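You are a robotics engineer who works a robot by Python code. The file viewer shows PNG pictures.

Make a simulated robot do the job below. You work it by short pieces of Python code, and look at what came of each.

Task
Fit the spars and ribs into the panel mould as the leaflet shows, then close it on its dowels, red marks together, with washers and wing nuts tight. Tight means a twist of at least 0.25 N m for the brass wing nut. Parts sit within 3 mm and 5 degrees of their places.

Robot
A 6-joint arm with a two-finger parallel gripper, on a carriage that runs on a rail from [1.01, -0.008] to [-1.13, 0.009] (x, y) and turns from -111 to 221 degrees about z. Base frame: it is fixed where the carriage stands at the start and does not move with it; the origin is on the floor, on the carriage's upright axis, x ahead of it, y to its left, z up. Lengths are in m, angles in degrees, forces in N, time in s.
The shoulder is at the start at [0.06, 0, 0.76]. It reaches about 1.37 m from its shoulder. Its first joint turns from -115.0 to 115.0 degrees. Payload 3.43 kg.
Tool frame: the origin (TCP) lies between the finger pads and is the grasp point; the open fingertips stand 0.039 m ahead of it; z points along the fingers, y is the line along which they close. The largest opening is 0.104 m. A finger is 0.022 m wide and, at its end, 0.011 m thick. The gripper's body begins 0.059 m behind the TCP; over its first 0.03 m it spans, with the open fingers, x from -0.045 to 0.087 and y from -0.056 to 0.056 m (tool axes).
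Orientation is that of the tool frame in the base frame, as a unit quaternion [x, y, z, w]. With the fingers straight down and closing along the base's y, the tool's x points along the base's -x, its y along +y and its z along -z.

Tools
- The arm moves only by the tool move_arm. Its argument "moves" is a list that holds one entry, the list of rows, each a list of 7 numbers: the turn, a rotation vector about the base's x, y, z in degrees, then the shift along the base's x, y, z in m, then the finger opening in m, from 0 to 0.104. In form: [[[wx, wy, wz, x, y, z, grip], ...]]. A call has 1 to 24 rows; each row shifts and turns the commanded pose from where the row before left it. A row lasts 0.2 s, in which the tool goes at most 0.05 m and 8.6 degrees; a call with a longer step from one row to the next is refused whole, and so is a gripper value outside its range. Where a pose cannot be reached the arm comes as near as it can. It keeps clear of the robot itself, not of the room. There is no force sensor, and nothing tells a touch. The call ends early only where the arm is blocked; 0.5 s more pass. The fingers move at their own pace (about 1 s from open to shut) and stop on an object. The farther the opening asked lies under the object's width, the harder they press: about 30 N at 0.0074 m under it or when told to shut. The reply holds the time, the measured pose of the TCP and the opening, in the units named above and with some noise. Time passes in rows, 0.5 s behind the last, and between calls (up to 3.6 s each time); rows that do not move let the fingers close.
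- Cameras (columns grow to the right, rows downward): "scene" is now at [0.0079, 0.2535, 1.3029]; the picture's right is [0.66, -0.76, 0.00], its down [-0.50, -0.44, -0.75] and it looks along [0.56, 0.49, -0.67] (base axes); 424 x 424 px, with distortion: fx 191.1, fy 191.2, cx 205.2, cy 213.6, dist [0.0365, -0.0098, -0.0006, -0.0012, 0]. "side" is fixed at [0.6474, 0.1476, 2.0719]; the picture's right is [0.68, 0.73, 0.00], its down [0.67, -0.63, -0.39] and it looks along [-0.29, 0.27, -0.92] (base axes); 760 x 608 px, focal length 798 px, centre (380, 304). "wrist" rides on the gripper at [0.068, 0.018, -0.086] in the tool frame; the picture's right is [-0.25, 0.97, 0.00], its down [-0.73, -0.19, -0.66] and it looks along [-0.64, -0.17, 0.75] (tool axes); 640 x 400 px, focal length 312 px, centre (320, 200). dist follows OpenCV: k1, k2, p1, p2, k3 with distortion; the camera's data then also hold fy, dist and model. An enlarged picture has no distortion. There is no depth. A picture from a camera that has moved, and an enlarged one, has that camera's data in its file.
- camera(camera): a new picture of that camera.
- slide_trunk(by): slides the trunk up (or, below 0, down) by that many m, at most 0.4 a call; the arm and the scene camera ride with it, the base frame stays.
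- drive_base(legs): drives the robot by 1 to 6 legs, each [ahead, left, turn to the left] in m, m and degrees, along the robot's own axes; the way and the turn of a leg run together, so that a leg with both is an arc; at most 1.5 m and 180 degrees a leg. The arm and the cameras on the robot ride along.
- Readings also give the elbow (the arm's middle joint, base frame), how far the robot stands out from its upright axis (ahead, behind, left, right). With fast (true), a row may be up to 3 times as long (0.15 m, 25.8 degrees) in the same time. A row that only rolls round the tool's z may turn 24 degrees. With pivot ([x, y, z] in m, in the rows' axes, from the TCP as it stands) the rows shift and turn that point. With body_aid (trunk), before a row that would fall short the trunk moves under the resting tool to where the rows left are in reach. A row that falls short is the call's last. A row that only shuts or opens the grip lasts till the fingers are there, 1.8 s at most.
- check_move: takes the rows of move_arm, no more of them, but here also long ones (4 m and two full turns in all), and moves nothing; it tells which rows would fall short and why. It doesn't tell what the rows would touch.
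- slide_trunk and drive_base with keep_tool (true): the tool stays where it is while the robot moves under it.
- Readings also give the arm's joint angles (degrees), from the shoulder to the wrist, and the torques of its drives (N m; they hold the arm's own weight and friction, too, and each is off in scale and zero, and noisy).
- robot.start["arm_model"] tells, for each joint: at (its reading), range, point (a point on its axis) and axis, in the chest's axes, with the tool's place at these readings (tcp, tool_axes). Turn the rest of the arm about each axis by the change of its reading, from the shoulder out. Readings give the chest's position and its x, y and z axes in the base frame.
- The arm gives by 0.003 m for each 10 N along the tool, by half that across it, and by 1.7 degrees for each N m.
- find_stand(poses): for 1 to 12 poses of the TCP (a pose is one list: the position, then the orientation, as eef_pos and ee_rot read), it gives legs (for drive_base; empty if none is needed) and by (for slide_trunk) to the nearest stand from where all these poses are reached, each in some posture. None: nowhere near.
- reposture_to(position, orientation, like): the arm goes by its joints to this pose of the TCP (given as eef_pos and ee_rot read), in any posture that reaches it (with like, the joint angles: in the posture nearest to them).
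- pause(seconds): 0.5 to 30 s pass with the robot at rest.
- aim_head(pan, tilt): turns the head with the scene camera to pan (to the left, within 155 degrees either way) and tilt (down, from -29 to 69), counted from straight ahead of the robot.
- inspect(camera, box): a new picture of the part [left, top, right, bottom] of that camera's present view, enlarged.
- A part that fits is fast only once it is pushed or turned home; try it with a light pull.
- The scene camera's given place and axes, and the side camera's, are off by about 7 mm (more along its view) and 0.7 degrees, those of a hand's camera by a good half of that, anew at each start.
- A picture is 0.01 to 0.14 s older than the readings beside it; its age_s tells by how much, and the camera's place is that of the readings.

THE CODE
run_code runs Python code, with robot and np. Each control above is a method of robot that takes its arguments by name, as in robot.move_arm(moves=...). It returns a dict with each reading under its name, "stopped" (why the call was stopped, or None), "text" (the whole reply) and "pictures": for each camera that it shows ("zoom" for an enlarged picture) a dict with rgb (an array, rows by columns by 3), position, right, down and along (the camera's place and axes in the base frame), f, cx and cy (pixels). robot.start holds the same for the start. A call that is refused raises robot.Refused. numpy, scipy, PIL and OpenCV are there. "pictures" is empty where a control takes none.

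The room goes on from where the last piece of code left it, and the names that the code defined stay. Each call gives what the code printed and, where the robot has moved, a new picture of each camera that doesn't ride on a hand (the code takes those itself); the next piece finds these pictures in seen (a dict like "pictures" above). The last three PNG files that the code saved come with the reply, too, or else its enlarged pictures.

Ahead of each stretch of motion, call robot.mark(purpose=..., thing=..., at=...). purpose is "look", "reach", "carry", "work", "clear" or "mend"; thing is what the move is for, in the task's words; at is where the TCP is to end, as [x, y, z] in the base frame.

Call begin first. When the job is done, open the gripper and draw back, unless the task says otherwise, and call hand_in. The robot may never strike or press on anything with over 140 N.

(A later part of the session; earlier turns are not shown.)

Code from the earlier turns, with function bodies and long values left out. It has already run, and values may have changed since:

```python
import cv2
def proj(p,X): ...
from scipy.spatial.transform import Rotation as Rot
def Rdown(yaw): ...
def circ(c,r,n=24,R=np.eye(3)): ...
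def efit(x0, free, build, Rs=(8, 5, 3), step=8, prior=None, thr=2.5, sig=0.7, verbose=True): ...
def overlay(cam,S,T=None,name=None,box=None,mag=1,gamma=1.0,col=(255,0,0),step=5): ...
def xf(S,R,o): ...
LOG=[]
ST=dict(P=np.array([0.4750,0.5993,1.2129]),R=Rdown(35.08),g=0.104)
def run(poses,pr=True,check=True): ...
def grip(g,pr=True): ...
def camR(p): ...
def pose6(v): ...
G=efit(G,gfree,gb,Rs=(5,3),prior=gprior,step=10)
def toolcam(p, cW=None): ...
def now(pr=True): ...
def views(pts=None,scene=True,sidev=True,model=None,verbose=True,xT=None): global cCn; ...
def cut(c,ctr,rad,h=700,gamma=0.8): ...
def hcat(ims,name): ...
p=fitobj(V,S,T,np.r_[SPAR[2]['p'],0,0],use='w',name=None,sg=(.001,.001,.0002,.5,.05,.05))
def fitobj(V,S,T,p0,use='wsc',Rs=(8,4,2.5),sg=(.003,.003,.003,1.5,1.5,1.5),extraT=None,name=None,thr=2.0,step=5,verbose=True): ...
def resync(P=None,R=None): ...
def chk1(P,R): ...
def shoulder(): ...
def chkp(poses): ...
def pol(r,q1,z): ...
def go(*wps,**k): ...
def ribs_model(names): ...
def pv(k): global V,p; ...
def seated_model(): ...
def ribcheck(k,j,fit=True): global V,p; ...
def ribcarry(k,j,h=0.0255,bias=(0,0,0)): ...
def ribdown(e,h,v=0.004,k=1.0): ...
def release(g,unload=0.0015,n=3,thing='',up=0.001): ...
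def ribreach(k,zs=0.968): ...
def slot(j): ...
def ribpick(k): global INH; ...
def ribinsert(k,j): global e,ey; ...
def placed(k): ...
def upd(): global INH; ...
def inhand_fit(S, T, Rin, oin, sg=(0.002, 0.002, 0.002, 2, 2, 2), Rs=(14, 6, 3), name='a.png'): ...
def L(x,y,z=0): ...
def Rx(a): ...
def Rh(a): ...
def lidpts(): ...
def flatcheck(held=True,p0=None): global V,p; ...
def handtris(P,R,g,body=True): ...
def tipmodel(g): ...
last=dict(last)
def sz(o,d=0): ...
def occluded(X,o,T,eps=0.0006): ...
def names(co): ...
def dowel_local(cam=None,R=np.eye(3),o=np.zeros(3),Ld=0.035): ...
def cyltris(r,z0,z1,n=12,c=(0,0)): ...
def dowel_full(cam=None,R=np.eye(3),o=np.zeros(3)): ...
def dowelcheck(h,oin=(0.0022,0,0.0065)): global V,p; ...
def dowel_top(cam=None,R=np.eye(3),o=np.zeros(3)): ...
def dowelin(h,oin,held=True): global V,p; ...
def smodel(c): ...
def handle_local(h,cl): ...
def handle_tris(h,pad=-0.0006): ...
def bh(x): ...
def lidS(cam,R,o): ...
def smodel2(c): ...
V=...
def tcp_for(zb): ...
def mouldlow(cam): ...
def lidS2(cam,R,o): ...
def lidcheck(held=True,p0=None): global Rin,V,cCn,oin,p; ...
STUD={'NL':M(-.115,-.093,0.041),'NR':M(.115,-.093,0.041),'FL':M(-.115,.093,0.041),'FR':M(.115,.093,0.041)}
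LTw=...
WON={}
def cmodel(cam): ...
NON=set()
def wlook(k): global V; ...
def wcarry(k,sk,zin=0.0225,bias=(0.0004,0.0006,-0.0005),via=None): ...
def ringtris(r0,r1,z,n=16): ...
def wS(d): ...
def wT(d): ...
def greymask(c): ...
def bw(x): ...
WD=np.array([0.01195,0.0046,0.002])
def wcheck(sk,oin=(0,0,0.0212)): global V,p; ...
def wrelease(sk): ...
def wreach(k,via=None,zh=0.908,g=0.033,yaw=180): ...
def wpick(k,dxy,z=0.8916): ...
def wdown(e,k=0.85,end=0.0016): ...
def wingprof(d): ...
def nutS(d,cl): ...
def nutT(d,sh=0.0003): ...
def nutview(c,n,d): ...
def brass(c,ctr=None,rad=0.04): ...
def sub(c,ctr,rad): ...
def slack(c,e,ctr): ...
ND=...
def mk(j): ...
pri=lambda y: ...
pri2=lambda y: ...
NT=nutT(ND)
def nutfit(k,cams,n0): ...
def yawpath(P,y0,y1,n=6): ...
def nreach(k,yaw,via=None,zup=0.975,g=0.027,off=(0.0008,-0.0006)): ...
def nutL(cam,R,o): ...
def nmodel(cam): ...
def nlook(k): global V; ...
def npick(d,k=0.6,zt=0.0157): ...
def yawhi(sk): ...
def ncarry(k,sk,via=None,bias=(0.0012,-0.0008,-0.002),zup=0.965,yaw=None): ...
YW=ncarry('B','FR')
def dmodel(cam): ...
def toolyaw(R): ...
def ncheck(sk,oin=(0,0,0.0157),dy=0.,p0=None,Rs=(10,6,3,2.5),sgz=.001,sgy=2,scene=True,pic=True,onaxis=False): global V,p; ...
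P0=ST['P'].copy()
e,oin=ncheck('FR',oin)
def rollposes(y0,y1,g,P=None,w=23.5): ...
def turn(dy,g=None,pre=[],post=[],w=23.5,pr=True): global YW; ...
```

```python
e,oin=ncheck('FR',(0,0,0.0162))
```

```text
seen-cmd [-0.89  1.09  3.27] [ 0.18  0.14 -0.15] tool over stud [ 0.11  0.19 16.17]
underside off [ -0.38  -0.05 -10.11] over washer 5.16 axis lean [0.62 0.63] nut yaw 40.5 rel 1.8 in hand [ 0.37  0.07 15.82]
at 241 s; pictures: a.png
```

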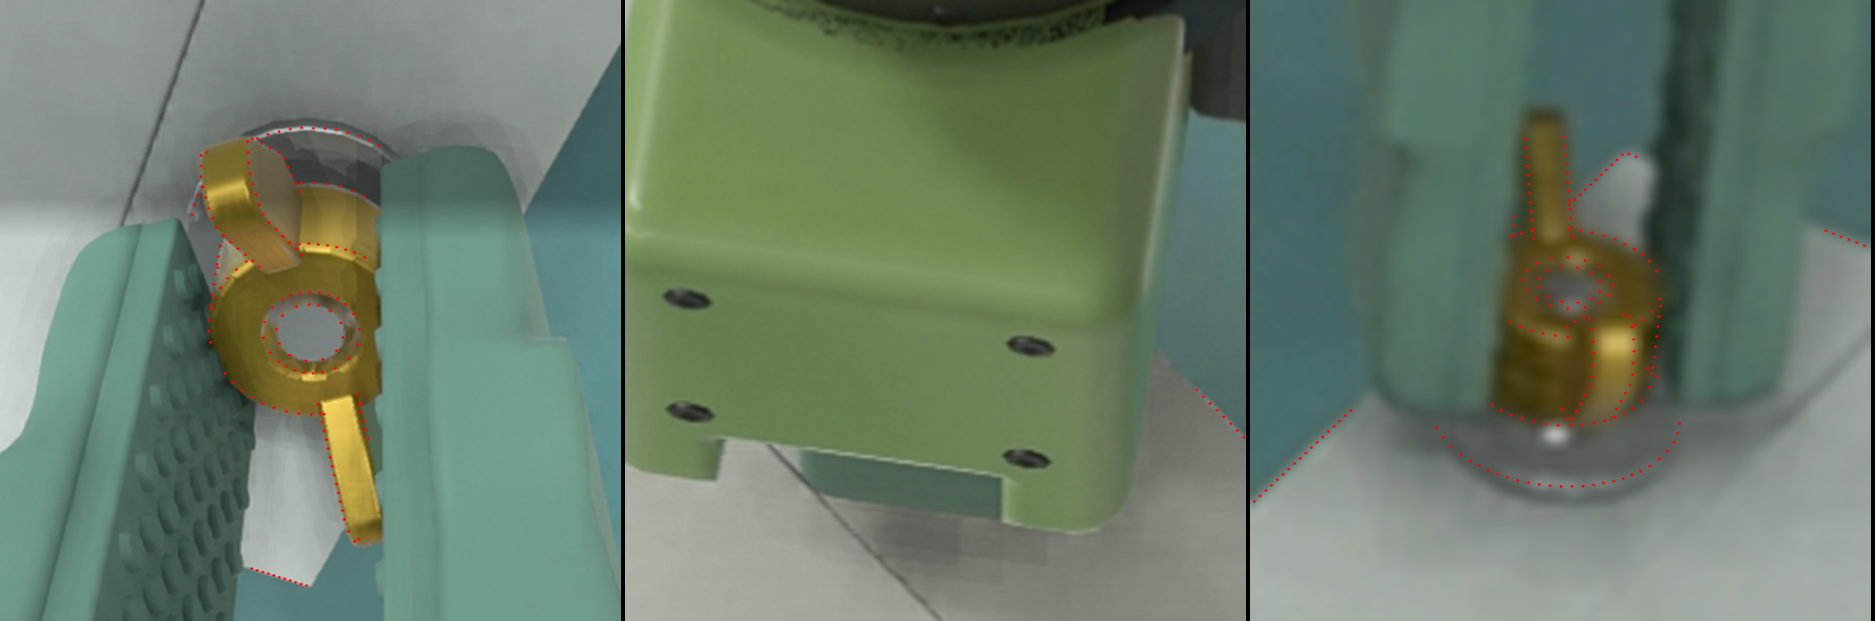

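```python
r=turn(-167)
```

```text
t 243.5 rows 9 stop None cmd [0.2783 0.4992 0.9438] err mm [-1.3  1.1  0.8] deg [-0.   -0.26 -0.52] gap 0.0168 
   q [1.5, 31.1, 0.0, 111.8, -0.2, 36.8, 168.9] tq [4.8, -49.3, 0.93, -5.03, -0.39, -0.45, 0.11] chest z 0.9338
at 243 s; pictures: scene, side
```

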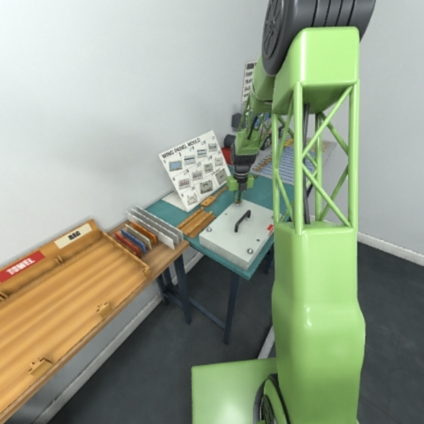

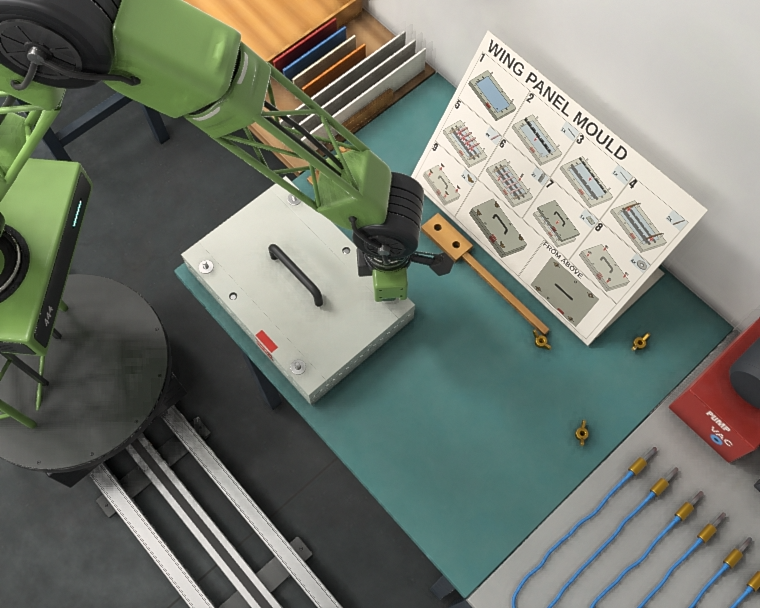

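```python
e,oin=ncheck('FR',(0,0,0.016),dy=2)
```

```text
seen-cmd [-1.14  0.54  1.05] [ 0.24 -0.4  -0.4 ] tool over stud [-0.14 -0.36 13.95]
underside off [  0.69   0.1  -12.01] over washer 3.26 axis lean [-3.65 -3.98] nut yaw -127.0 rel 1.5 in hand [-0.23  0.25 15.54]
at 243 s; pictures: a.png
```

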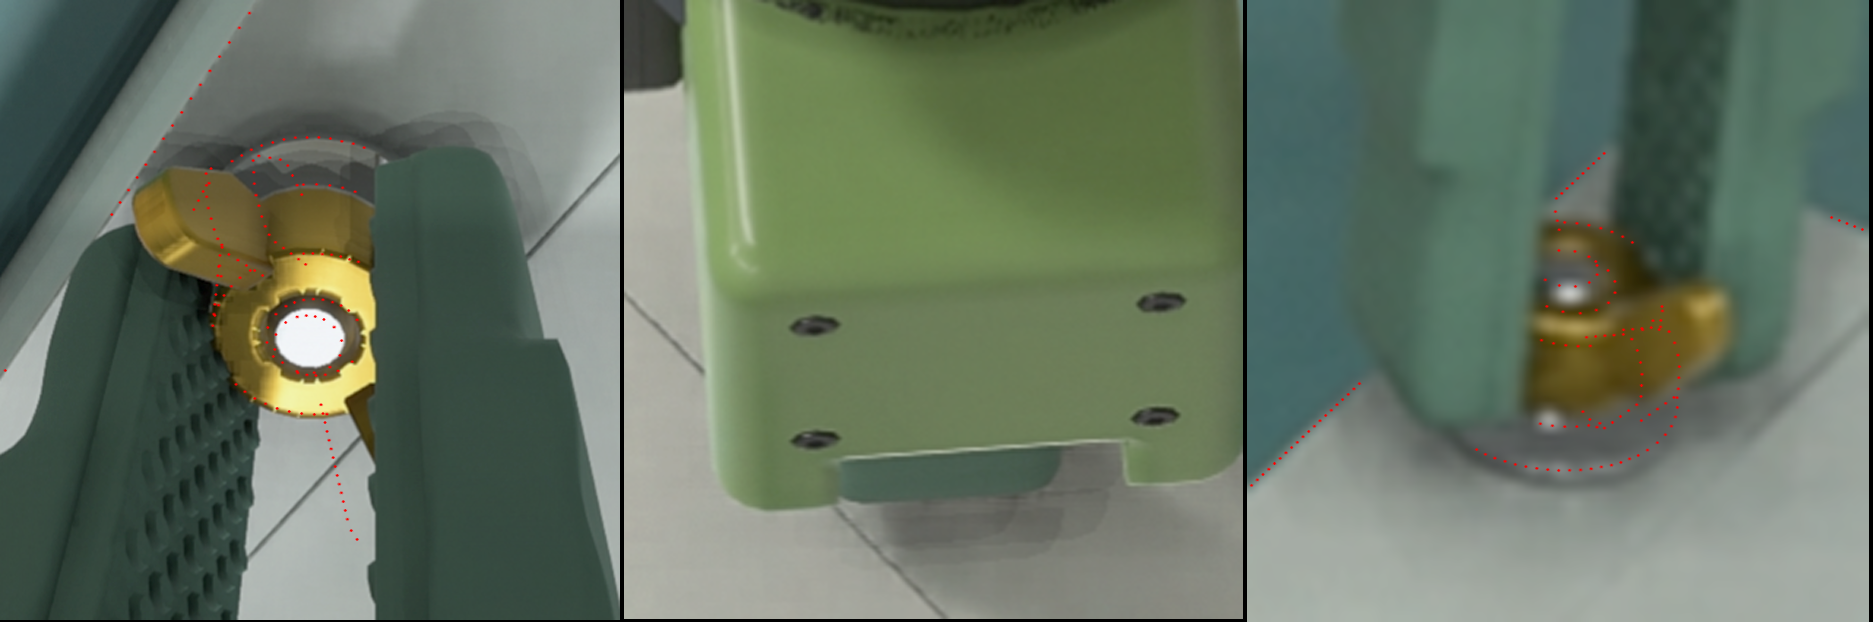

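```python
def nscore(c,n,T0):
    # agreement of the model's outline with the brass pixels
    R,o=pose6(n);cb=c['_b'];im=np.zeros(cb['rgb'].shape[:2],np.uint8)
    for t in proj(cb,xf(NT0,R,o).reshape(-1,3)).reshape(-1,3,2): cv2.fillConvexPoly(im,np.round((t-0.5)*8).astype(np.int32),1,8,3)
    m=c['_m'];b_=cb['rgb'][...,0]>100
    return (m&b_&(im>0)).sum()/max(1,(m&(b_|(im>0))).sum())
NT0=nutT(ND,0.0)
def nutsearch(V,sk,zs,yaws,use='wc'):
    s_=STUD[sk];cs_=[]
    for k in use:
        if k not in V: continue
        c=dict(V[k]);cb=brass(c,s_,0.036);c['_b']=cb
        r_=cb['orig'].astype(float);c['_m']=~((r_[...,1]>r_[...,0]*1.18+4)&(r_[...,1]>r_[...,2]*1.06)&(cb['rgb'][...,0]<100))
        if k=='s':
            im=np.zeros(cb['rgb'].shape[:2],np.uint8)
            for t in proj(cb,c['T'][24*2:].reshape(-1,3)).reshape(-1,3,2): cv2.fillConvexPoly(im,np.round((t-0.5)*8).astype(np.int32),1,8,3)
            c['_m']&=im==0
        cs_.append(c)
    best=max((sum(nscore(c,np.r_[s_[:2],z,y],None)*(2 if i==0 else 1) for i,c in enumerate(cs_)),z,y) for z in zs for y in yaws)
    return best
def nfit(sk,zr=(0.9255,0.9325),pic=True,new=True,scene=True):
    global V,p
    s_=STUD[sk]
    if new:
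        V=views([s_+[a,b_,c] for a in(-.035,.035) for b_ in(-.035,.035) for c in(-.02,.03)],verbose=False,model=dmodel,xT=np.concatenate([LTw,cyltris(0.0215,0.922,0.94,12,s_[:2]),cyltris(0.0125,0.914,0.93,12,s_[:2])]),scene=scene)
        V['s']['mask']=greymask(V['s'])|(brass(V['s'])['rgb'][...,0]>100)
    ty=toolyaw(V['R'])
    sc,z,y=nutsearch(V,sk,np.arange(zr[0],zr[1],0.0015),ty+np.arange(-90,90,8.))
    sc,z,y=nutsearch(V,sk,z+np.array([-.001,-.0005,0,.0005,.001]),y+np.arange(-6,6.1,2))
    p=fitobj(V,nutL,NT,np.r_[s_[:2],z,y,0,0],Rs=(5,3,2.5),sg=(.00012,.00012,.001,3,.15,.15),extraT=LTw,step=4,verbose=False)
    R,o=pose6(p);rel=(p[3]-ty+90)%180-90
    print('seen-cmd',((V['P']-ST['P'])*1000).round(2),'tool over stud',((V['P']-s_)*1000).round(2),'tool yaw err',round((ty-toolyaw(ST['R'])+180)%360-180,2))
    print('score',round(sc,2),'search z',round((z-ND['hh']-0.9156)*1000,2),'| over washer',round((o[2]-ND['hh']-0.9156)*1000,2),'xy',((o-s_)[:2]*1000).round(2),'nut yaw',round(p[3]%180,1),'rel',round(rel,1),'hub top in hand',round((V['P'][2]-o[2])*1000,2))
    if pic:
        ctr=np.r_[s_[:2],o[2]-0.004]
        hcat([overlay(cut(V[c],ctr,rad,h=620),np.concatenate([xf(nutL(V[c],R,o),R,o),cmodel(V[c])]),np.concatenate([xf(NT,R,o),V[c]['T'],LTw]),step=9) for c,rad in(('w',0.028),('s',0.03),('c',0.03)) if c in V],'a.png')
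    return o[2]-ND['hh']-0.9156,rel
h,rel=nfit('FR')
print([ (l['t'],l['joint torques'][6]) for l in LOG[-6:]])
```

```text
seen-cmd [-1.28  0.34 -0.15] tool over stud [-0.28 -0.56 12.75] tool yaw err -0.41
score 2.44 search z 3.43 | over washer 2.65 xy [ 0.05 -0.11] nut yaw 72.4 rel 21.0 hub top in hand 14.9
[(235.8, 0.08), (236.9, 0.11), (237.6, 0.13), (238.4, 0.11), (241.0, 0.14), (243.5, 0.11)]
at 243 s; pictures: a.png
```

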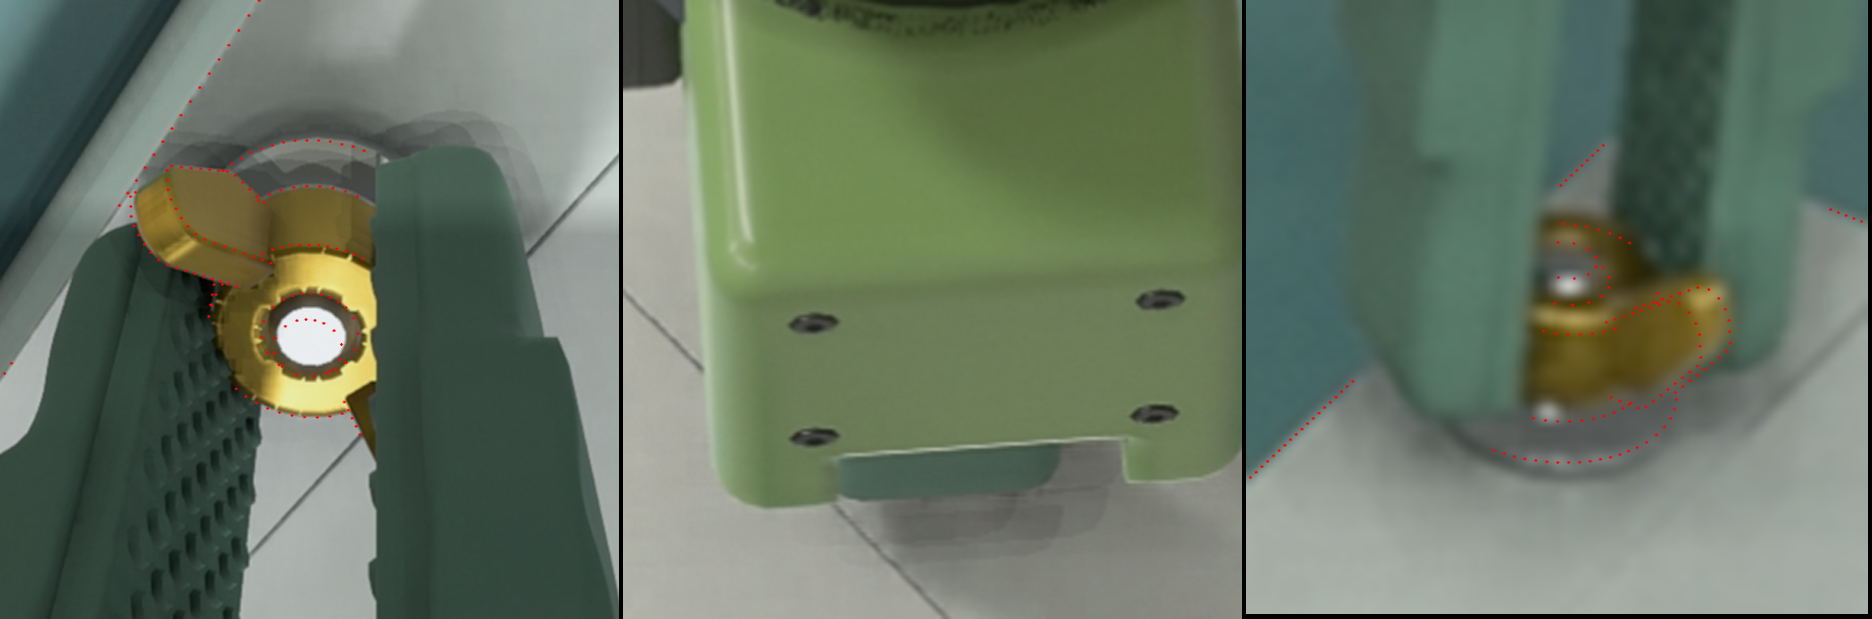

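```python
def ringsolid(r0,r1,z0,z1,n=12):
    return np.concatenate([ringtris(r0,r1,z1,n),cyltris(r1,z0,z1,n).reshape(n,4,3,3)[:,:2].reshape(-1,3,3),cyltris(r0,z0,z1,n).reshape(n,4,3,3)[:,:2].reshape(-1,3,3)])
NTh=np.concatenate([ringsolid(ND['rb']+0.0003,ND['rh']-0.0003,-ND['hh']+0.0003,-0.0003),NT[48:]])
def nfit(sk,zr=(0.9255,0.9325),pic=True,new=True,scene=True,name='a.png'):
    global V,p,XN
    s_=STUD[sk]
    if new:
        V=views([s_+[a,b_,c] for a in(-.035,.035) for b_ in(-.035,.035) for c in(-.02,.03)],verbose=False,model=dmodel,xT=np.concatenate([LTw,cyltris(0.0215,0.922,0.94,12,s_[:2]),cyltris(0.0125,0.914,0.93,12,s_[:2])]),scene=scene)
        V['s']['mask']=greymask(V['s'])|(brass(V['s'])['rgb'][...,0]>100)
    Pr=(now(False)[0]+last['eef_pos'])/2
    ty=toolyaw(V['R'])
    sc,z,y=nutsearch(V,sk,np.arange(zr[0],zr[1],0.0015),ty+np.arange(-90,90,8.))
    sc,z,y=nutsearch(V,sk,z+np.array([-.001,-.0005,0,.0005,.001]),y+np.arange(-6,6.1,2))
    use=[k for k in 'wcs' if k in V];tc=toolcam(V['w'])
    def cam(k,x):
        e=x['e'+k];c=dict(V[k]);Re=Rot.from_rotvec(e[3:]).as_matrix()
        c['position']=s_+Re@(c['position']-s_)+e[:3]
        for a in('right','down','along'): c[a]=Re@c[a]
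        return c
    def toolP(c): Rt=camR(c)@camR(tc).T;return c['position']-Rt@tc['position'],Rt
    svw=WON.pop(sk);NON.add(sk);base={k:dmodel(V[k]) for k in use};WON[sk]=svw;NON.discard(sk)
    for k in 'cs':
        if k in base: base[k]=base[k][np.linalg.norm(base[k].mean(1)-s_,axis=1)<0.2]
    def b(x):
        n=np.r_[s_[:2]+x['xy'],x['z'],x['y']];R,o=pose6(n);out=[]
        for k in use:
            c=cam(k,x);st=circ(s_,G['str'],24)
            S=[xf(nutL(V[k],R,o),R,o),st,st,circ(np.r_[s_[:2]+x['wxy'],0.9156],WD[0],32),base[k]]
            out.append((c,np.concatenate(S),np.concatenate([xf(NTh,R,o),V[k]['T'],LTw])))
        return out
    se=dict(w=np.array([.002]*3+[.004]*3),s=np.array([.00015]*3+[.0003]*3),c=np.array([.0003]*3+[.0006]*3))
    def pri(x): return np.concatenate([x['xy']/0.00012,x['wxy']/0.0005,(toolP(cam('w',x))[0]-Pr)/0.0008]+[x['e'+k]/se[k] for k in use])
    x=dict(xy=np.zeros(2),wxy=np.zeros(2),z=z+0.0005,y=y,**{'e'+k:np.zeros(6) for k in use})
    x=efit(x,['xy','wxy','z','y']+['e'+k for k in use],b,Rs=(9,5,3,2.5),step=4,prior=pri,thr=2.0,verbose=False);XN=x
    Pt,Rt=toolP(cam('w',x));ty=toolyaw(Rt);rel=(x['y']-ty+90)%180-90;h=x['z']-ND['hh']-0.9156
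    p=np.r_[s_[:2],x['z'],x['y']];V['P']=Pt;V['R']=Rt
    print('seen-cmd',((Pt-ST['P'])*1000).round(2),'tool over stud',((Pt-s_)*1000).round(2),'tool yaw err',round((ty-toolyaw(ST['R'])+180)%360-180,2),'tq6',last['joint torques'][6],'gap',last['finger_gap'])
    print('score',round(sc,2),'| over washer',round(h*1000,2),'+-',round(x['_sd']['z']*1000,2),'nut yaw',round(x['y']%180,1),'rel',round(rel,1),'hub top in hand',round((Pt[2]-x['z'])*1000,2))
    if pic:
        ctr=np.r_[s_[:2],x['z']-0.004]
        hcat([overlay(cut(c,ctr,0.028,h=620),S,T,step=9) for c,S,T in b(x)],name)
    return h,rel
h,rel=nfit('FR',new=False)
```

```text
seen-cmd [-1.22  0.75  2.24] tool over stud [-0.22 -0.15 15.14] tool yaw err -0.37 tq6 0.11 gap 0.0168
score 2.44 | over washer 4.29 +- 0.09 nut yaw 72.5 rel 21.0 hub top in hand 15.66
at 243 s; pictures: a.png
```

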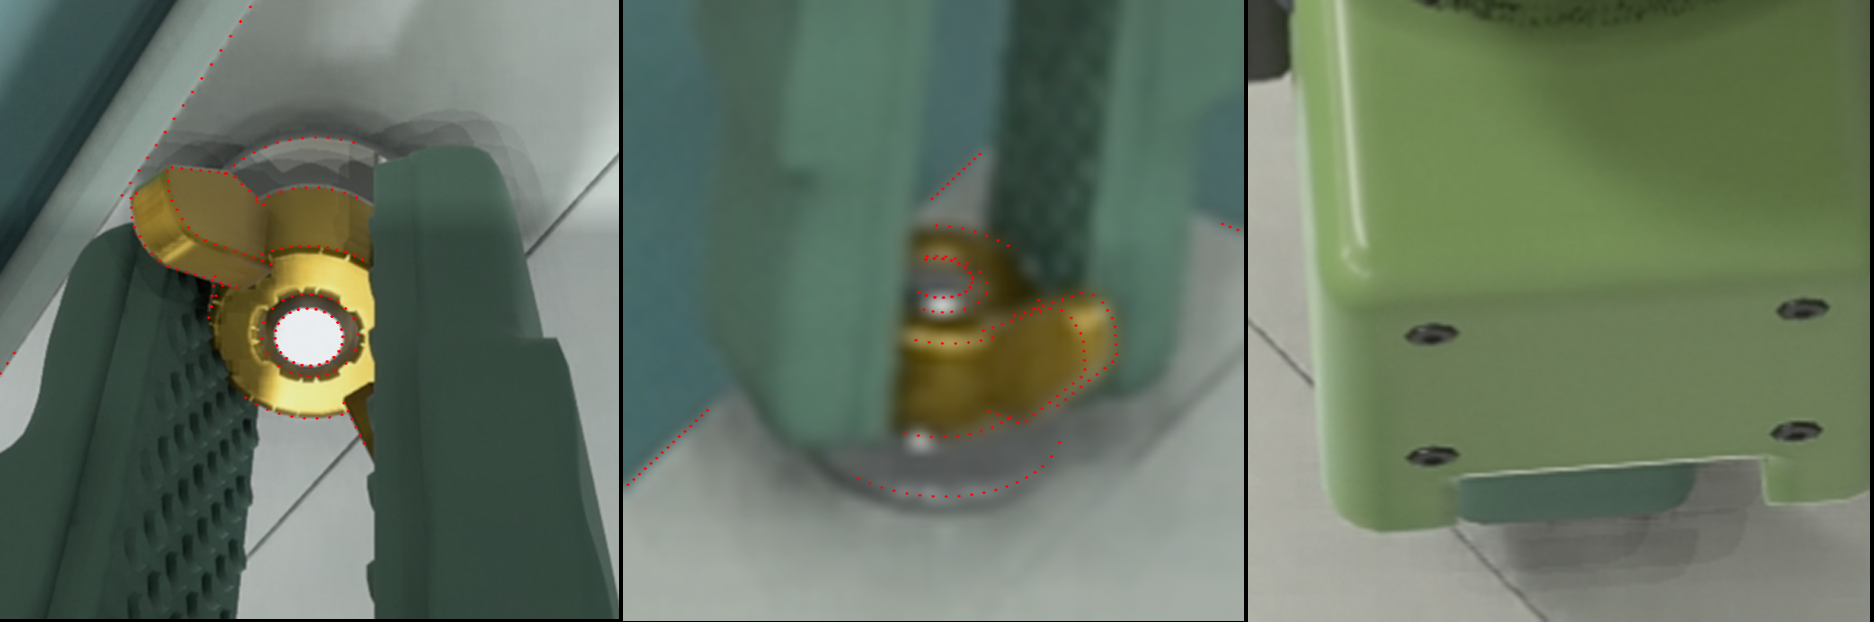

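```python
YHI=yawhi('FR');YLO=YHI-337
def windback(to=None,dz=0.0,g=0.048):
    to=YHI if to is None else to
    pre=[(ST['P'].copy(),ST['R'],g)]
    if dz: pre.append((ST['P']+[0,0,dz],ST['R'],g))
    return turn(to-YW,pre=pre)
r=windback()
r=grip(0.010)
```

```text
t 248.3 rows 17 stop None cmd [0.2783 0.4992 0.9438] err mm [-1.2  1.1  0.3] deg [-0.11 -0.03 -0.26] gap 0.0478 
   q [1.5, 31.2, 0.0, 111.7, -0.2, 37.1, -168.5] tq [5.12, -50.61, 0.3, -7.08, -0.24, -0.61, 0.16] chest z 0.9338
t 250.1 rows 1 stop None cmd [0.2783 0.4992 0.9438] err mm [-1.3  1.9  2.6] deg [-0.11 -0.03 -0.03] gap 0.0172 
   q [1.5, 31.2, 0.0, 111.7, -0.1, 37.1, -168.7] tq [4.76, -57.21, 1.13, -8.26, -0.41, -0.52, 0.11] chest z 0.9337
at 250 s; pictures: scene, side
```

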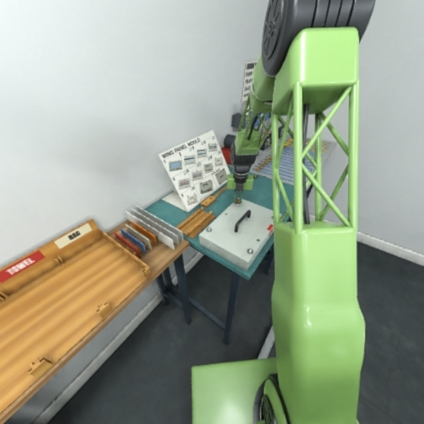

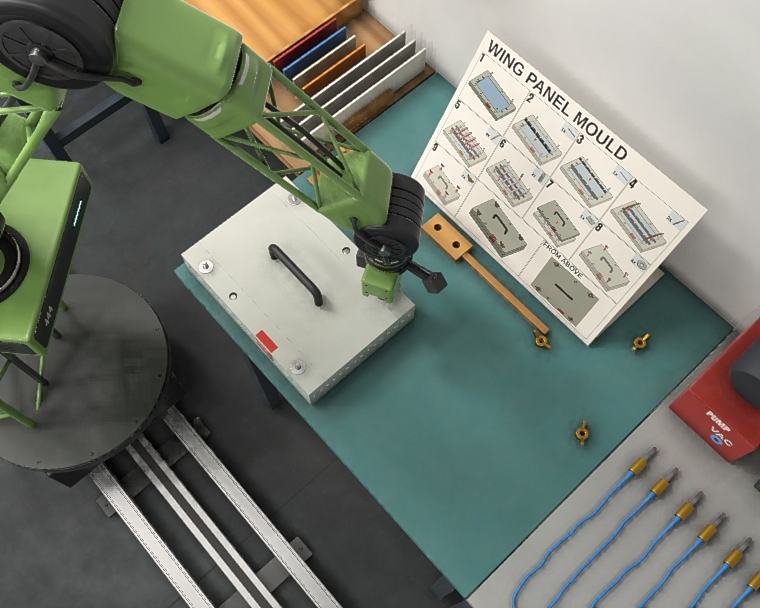

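```python
h,rel=nfit('FR')
```

```text
seen-cmd [-0.92  0.76  1.38] tool over stud [ 0.08 -0.14 14.28] tool yaw err -0.07 tq6 0.11 gap 0.0172
score 2.56 | over washer 4.31 +- 0.08 nut yaw 56.4 rel 27.6 hub top in hand 14.77
at 250 s; pictures: a.png
```

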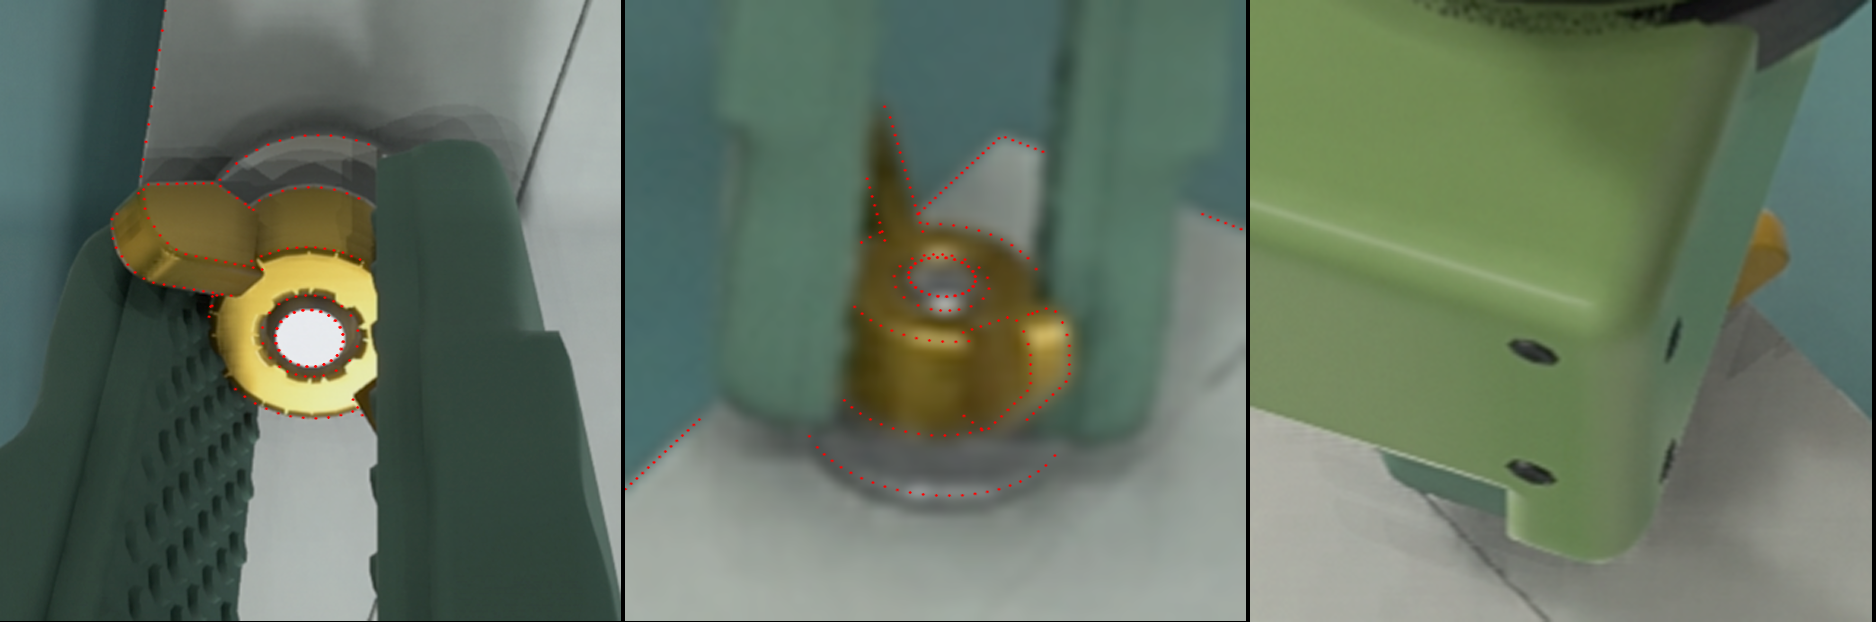

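```python
r=turn(YLO-YW)
```

```text
t 254.5 rows 16 stop None cmd [0.2783 0.4992 0.9438] err mm [-1.5  0.8  0.2] deg [-0.16 -0.2  -0.42] gap 0.0166 
   q [1.4, 31.3, 0.0, 111.8, -0.6, 36.9, 169.1] tq [4.87, -57.74, 0.96, -9.74, -0.38, -0.69, 0.09] chest z 0.9337
at 254 s; pictures: scene, side
```

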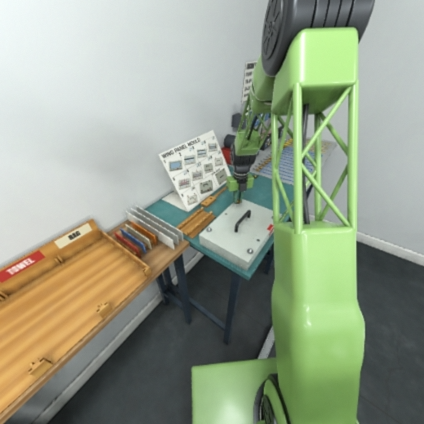

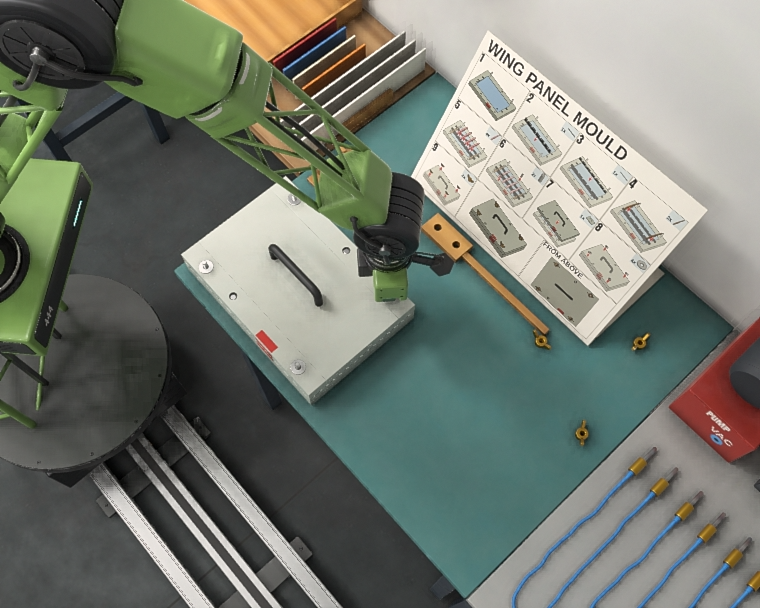

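```python
h,rel=nfit('FR')
```

```text
seen-cmd [-1.2   0.88  0.29] tool over stud [-0.2  -0.02 13.19] tool yaw err -0.29 tq6 0.09 gap 0.0166
score 2.5 | over washer 3.1 +- 0.09 nut yaw 77.1 rel 25.6 hub top in hand 14.89
at 254 s; pictures: a.png
```

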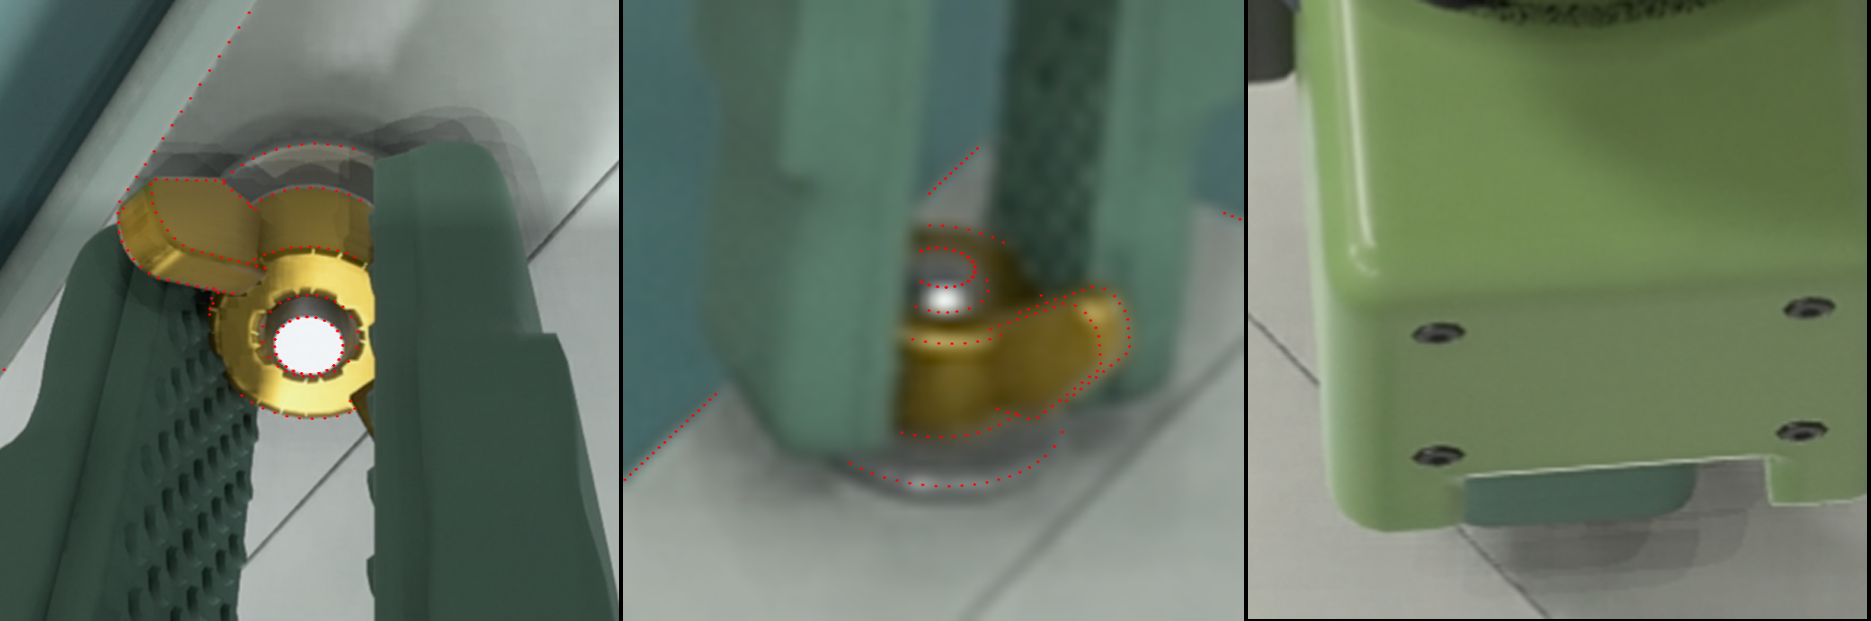

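```python
def stroke(dy=None,g=0.010):
    windback()
    r=turn((YLO-YW) if dy is None else dy,pre=[(ST['P'].copy(),ST['R'],g)])
    return r
r=stroke()
```

```text
t 260.2 rows 17 stop None cmd [0.2783 0.4992 0.9438] err mm [-2.2  1.2  1.8] deg [-0.03 -0.36 -0.37] gap 0.0483 
   q [1.4, 31.1, 0.0, 111.8, -0.4, 36.8, -167.9] tq [5.25, -51.51, 0.62, -6.81, -0.4, -0.6, 0.1] chest z 0.9338
t 265.9 rows 17 stop None cmd [0.2783 0.4992 0.9438] err mm [-1.2  1.3  1. ] deg [-0.21 -0.36 -0.01] gap 0.0169 
   q [1.5, 31.3, 0.0, 111.7, -0.5, 37.0, 168.7] tq [5.03, -55.27, 0.32, -8.87, -0.29, -0.77, 0.11] chest z 0.9337
at 266 s; pictures: scene, side
```

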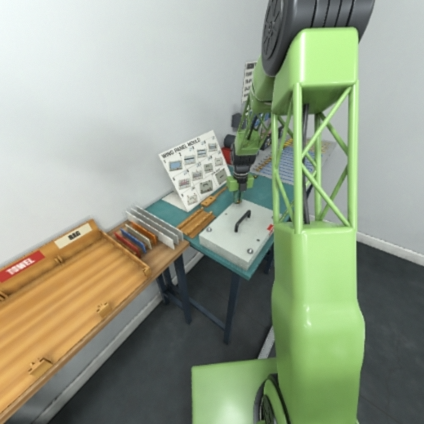

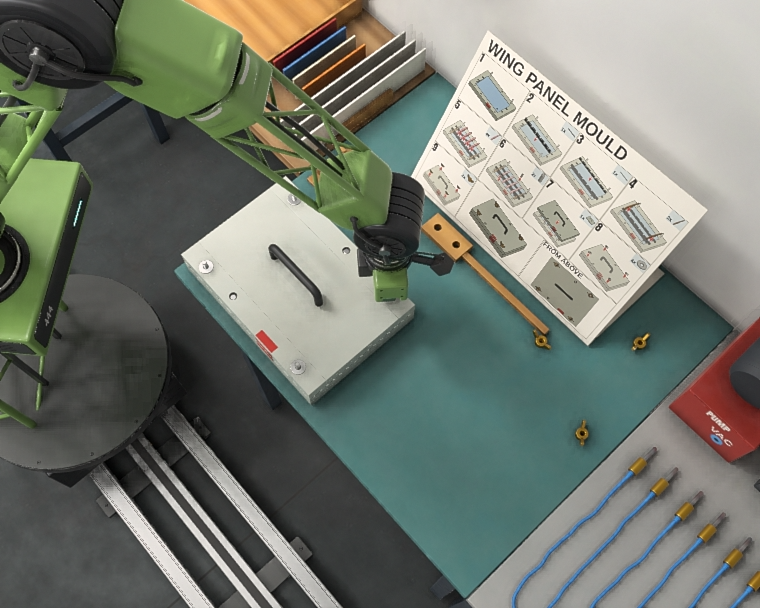

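```python
h,rel=nfit('FR')
```

```text
seen-cmd [-1.16  0.86  0.76] tool over stud [-0.16 -0.04 13.66] tool yaw err 0.05 tq6 0.11 gap 0.0169
score 2.38 | over washer 2.0 +- 0.09 nut yaw 76.9 rel 25.0 hub top in hand 16.47
at 266 s; pictures: a.png
```

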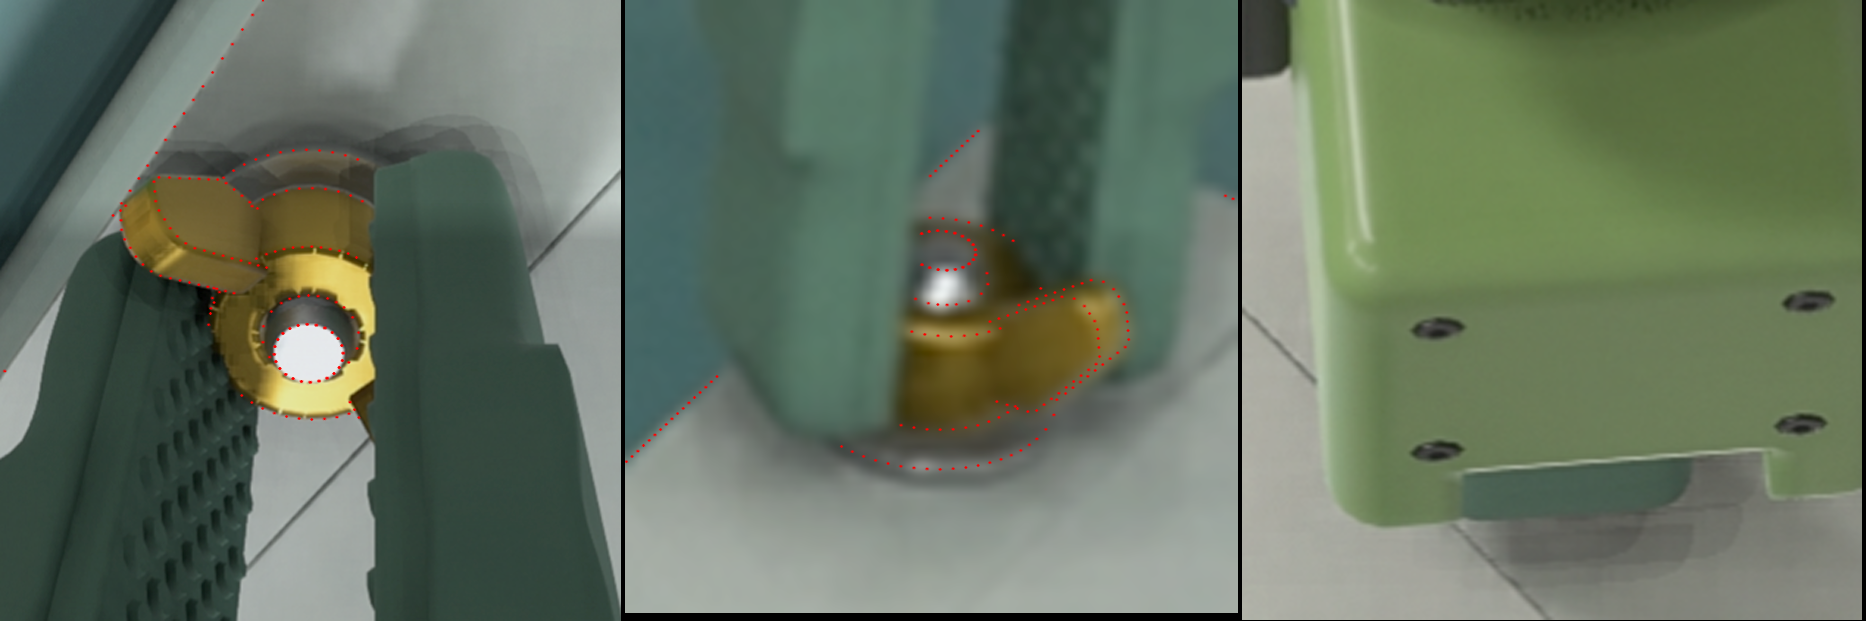

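```python
def feel(total,step,lim=0.22,z0=0.12):
    # turn on in short steps until the wrist's drive shows a twist
    done=0
    while done<total-0.5:
        d=min(step,total-done);r=turn(-d,pr=False,w=47.0 if d<=23.5 else 23.5);done+=d
        tq=r['joint torques'][6];er=(toolyaw(Rot.from_quat(r['ee_rot']).as_matrix())-YW+180)%360-180
        print('t',r['t'],'YW',round(YW,1),'tq6',tq,'gap',r['finger_gap'],'yaw err',round(er,2),'q6',r['joint angles'][6],r['stopped'])
        if abs(tq-z0)>lim or r['stopped']: return True
    return False
print(len(rollposes(0,20,0.01,w=47.0)))
r=stroke(-277)
if abs(r['joint torques'][6]-0.12)<0.22: print(feel(YW-YLO,20))
```

```text
1
t 271.6 rows 17 stop None cmd [0.2783 0.4992 0.9438] err mm [-1.5  1.9  0.5] deg [-0.36  0.03 -0.03] gap 0.048 
   q [1.5, 31.3, 0.0, 111.6, -0.4, 37.2, -168.3] tq [4.81, -52.36, 1.28, -6.39, -0.38, -0.55, 0.13] chest z 0.9338
t 276.5 rows 14 stop None cmd [0.2783 0.4992 0.9438] err mm [-1.5  2.1  0.1] deg [-0.13 -0.19  0.32] gap 0.0169 
   q [1.4, 31.3, 0.0, 111.7, -0.4, 37.0, 108.4] tq [3.0, -57.79, 0.17, -9.84, 0.22, -0.74, 0.14] chest z 0.9337
t 277.1 YW -88.1 tq6 0.08 gap 0.0169 yaw err -0.24 q6 129.1 None
t 277.7 YW -108.1 tq6 0.04 gap 0.0169 yaw err 0.0 q6 148.5 None
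t 278.4 YW -128.1 tq6 0.09 gap 0.0169 yaw err -0.42 q6 168.7 None
False
at 278 s; pictures: scene, side
```

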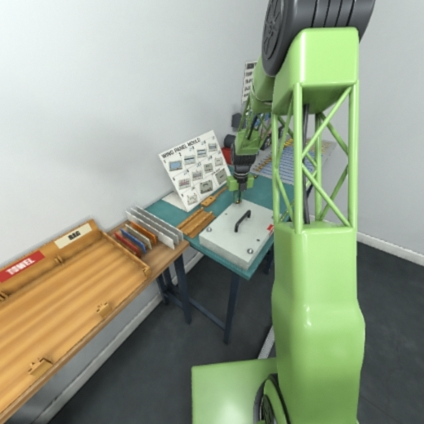

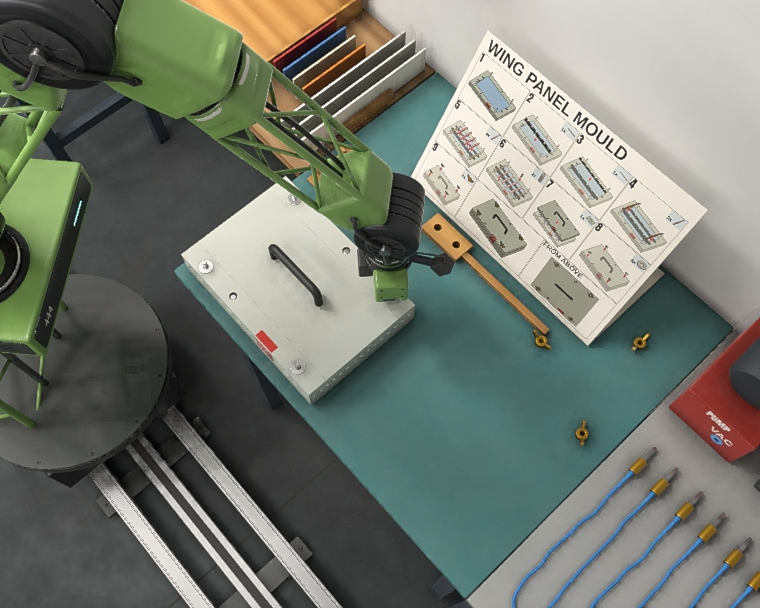

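```python
h,rel=nfit('FR')
```

```text
seen-cmd [-0.85  1.15  1.33] tool over stud [ 0.15  0.25 14.23] tool yaw err -0.28 tq6 0.09 gap 0.0169
score 2.3 | over washer 0.71 +- 0.09 nut yaw 75.9 rel 24.3 hub top in hand 18.32
at 278 s; pictures: a.png
```

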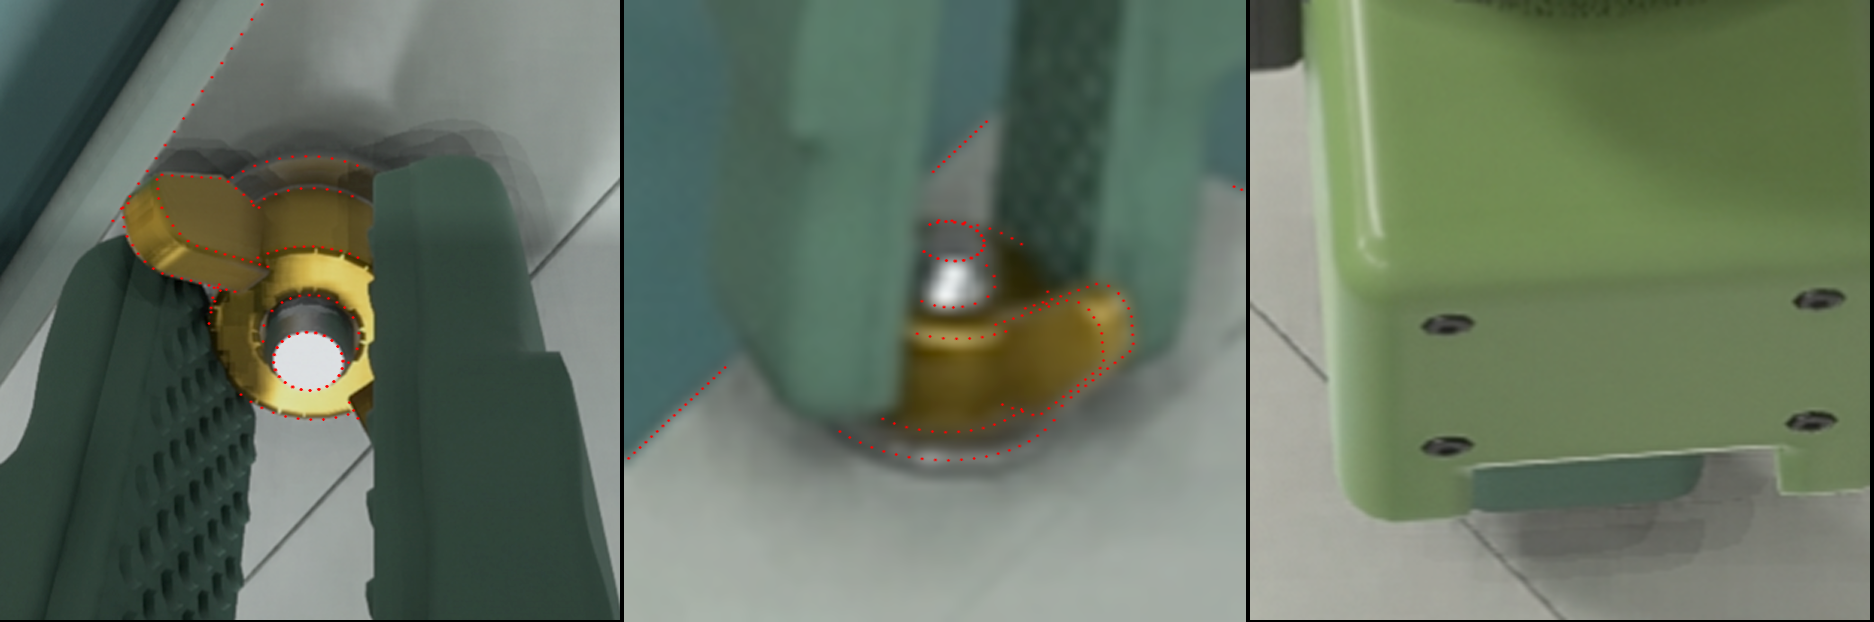

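```python
windback();r=grip(0.010)
print(feel(330,16,lim=0.16))
```

```text
t 283.4 rows 17 stop None cmd [0.2783 0.4992 0.9438] err mm [-1.3  1.3  2.8] deg [-0.05 -0.25 -0.26] gap 0.048 
   q [1.5, 31.1, 0.0, 111.7, -0.3, 37.1, -168.4] tq [4.74, -52.1, 0.9, -6.94, -0.27, -0.55, 0.1] chest z 0.9338
t 285.1 rows 1 stop None cmd [0.2783 0.4992 0.9438] err mm [-1.2  2.   3.1] deg [ 0.11  0.03 -0.01] gap 0.0171 
   q [1.5, 31.1, 0.0, 111.7, -0.1, 37.0, -168.7] tq [7.37, -52.04, 0.64, -6.75, -0.77, -0.43, 0.23] chest z 0.9338
t 286.2 YW 192.9 tq6 0.15 gap 0.0171 yaw err -0.11 q6 -152.6 None
t 286.8 YW 176.9 tq6 0.14 gap 0.0171 yaw err 0.28 q6 -137.0 None
t 287.4 YW 160.9 tq6 0.46 gap 0.0172 yaw err 0.61 q6 -121.1 None
True
at 287 s; pictures: scene, side
```

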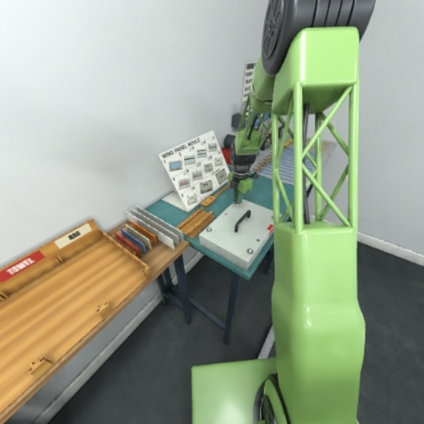

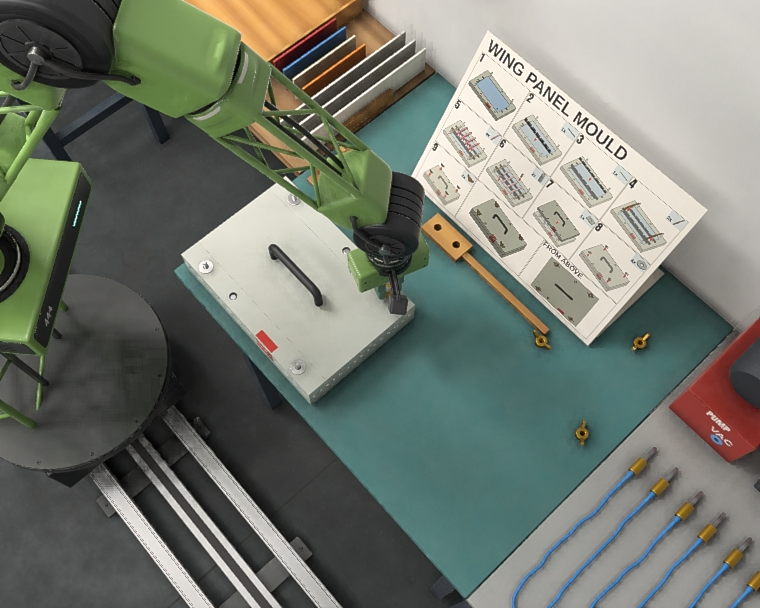

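```python
h,rel=nfit('FR')
```

```text
seen-cmd [-1.01  0.79  2.77] tool over stud [-0.01 -0.11 15.67] tool yaw err 0.6 tq6 0.46 gap 0.0172
score 1.9 | over washer 0.41 +- 0.11 nut yaw 11.4 rel 30.0 hub top in hand 20.06
at 287 s; pictures: a.png
```

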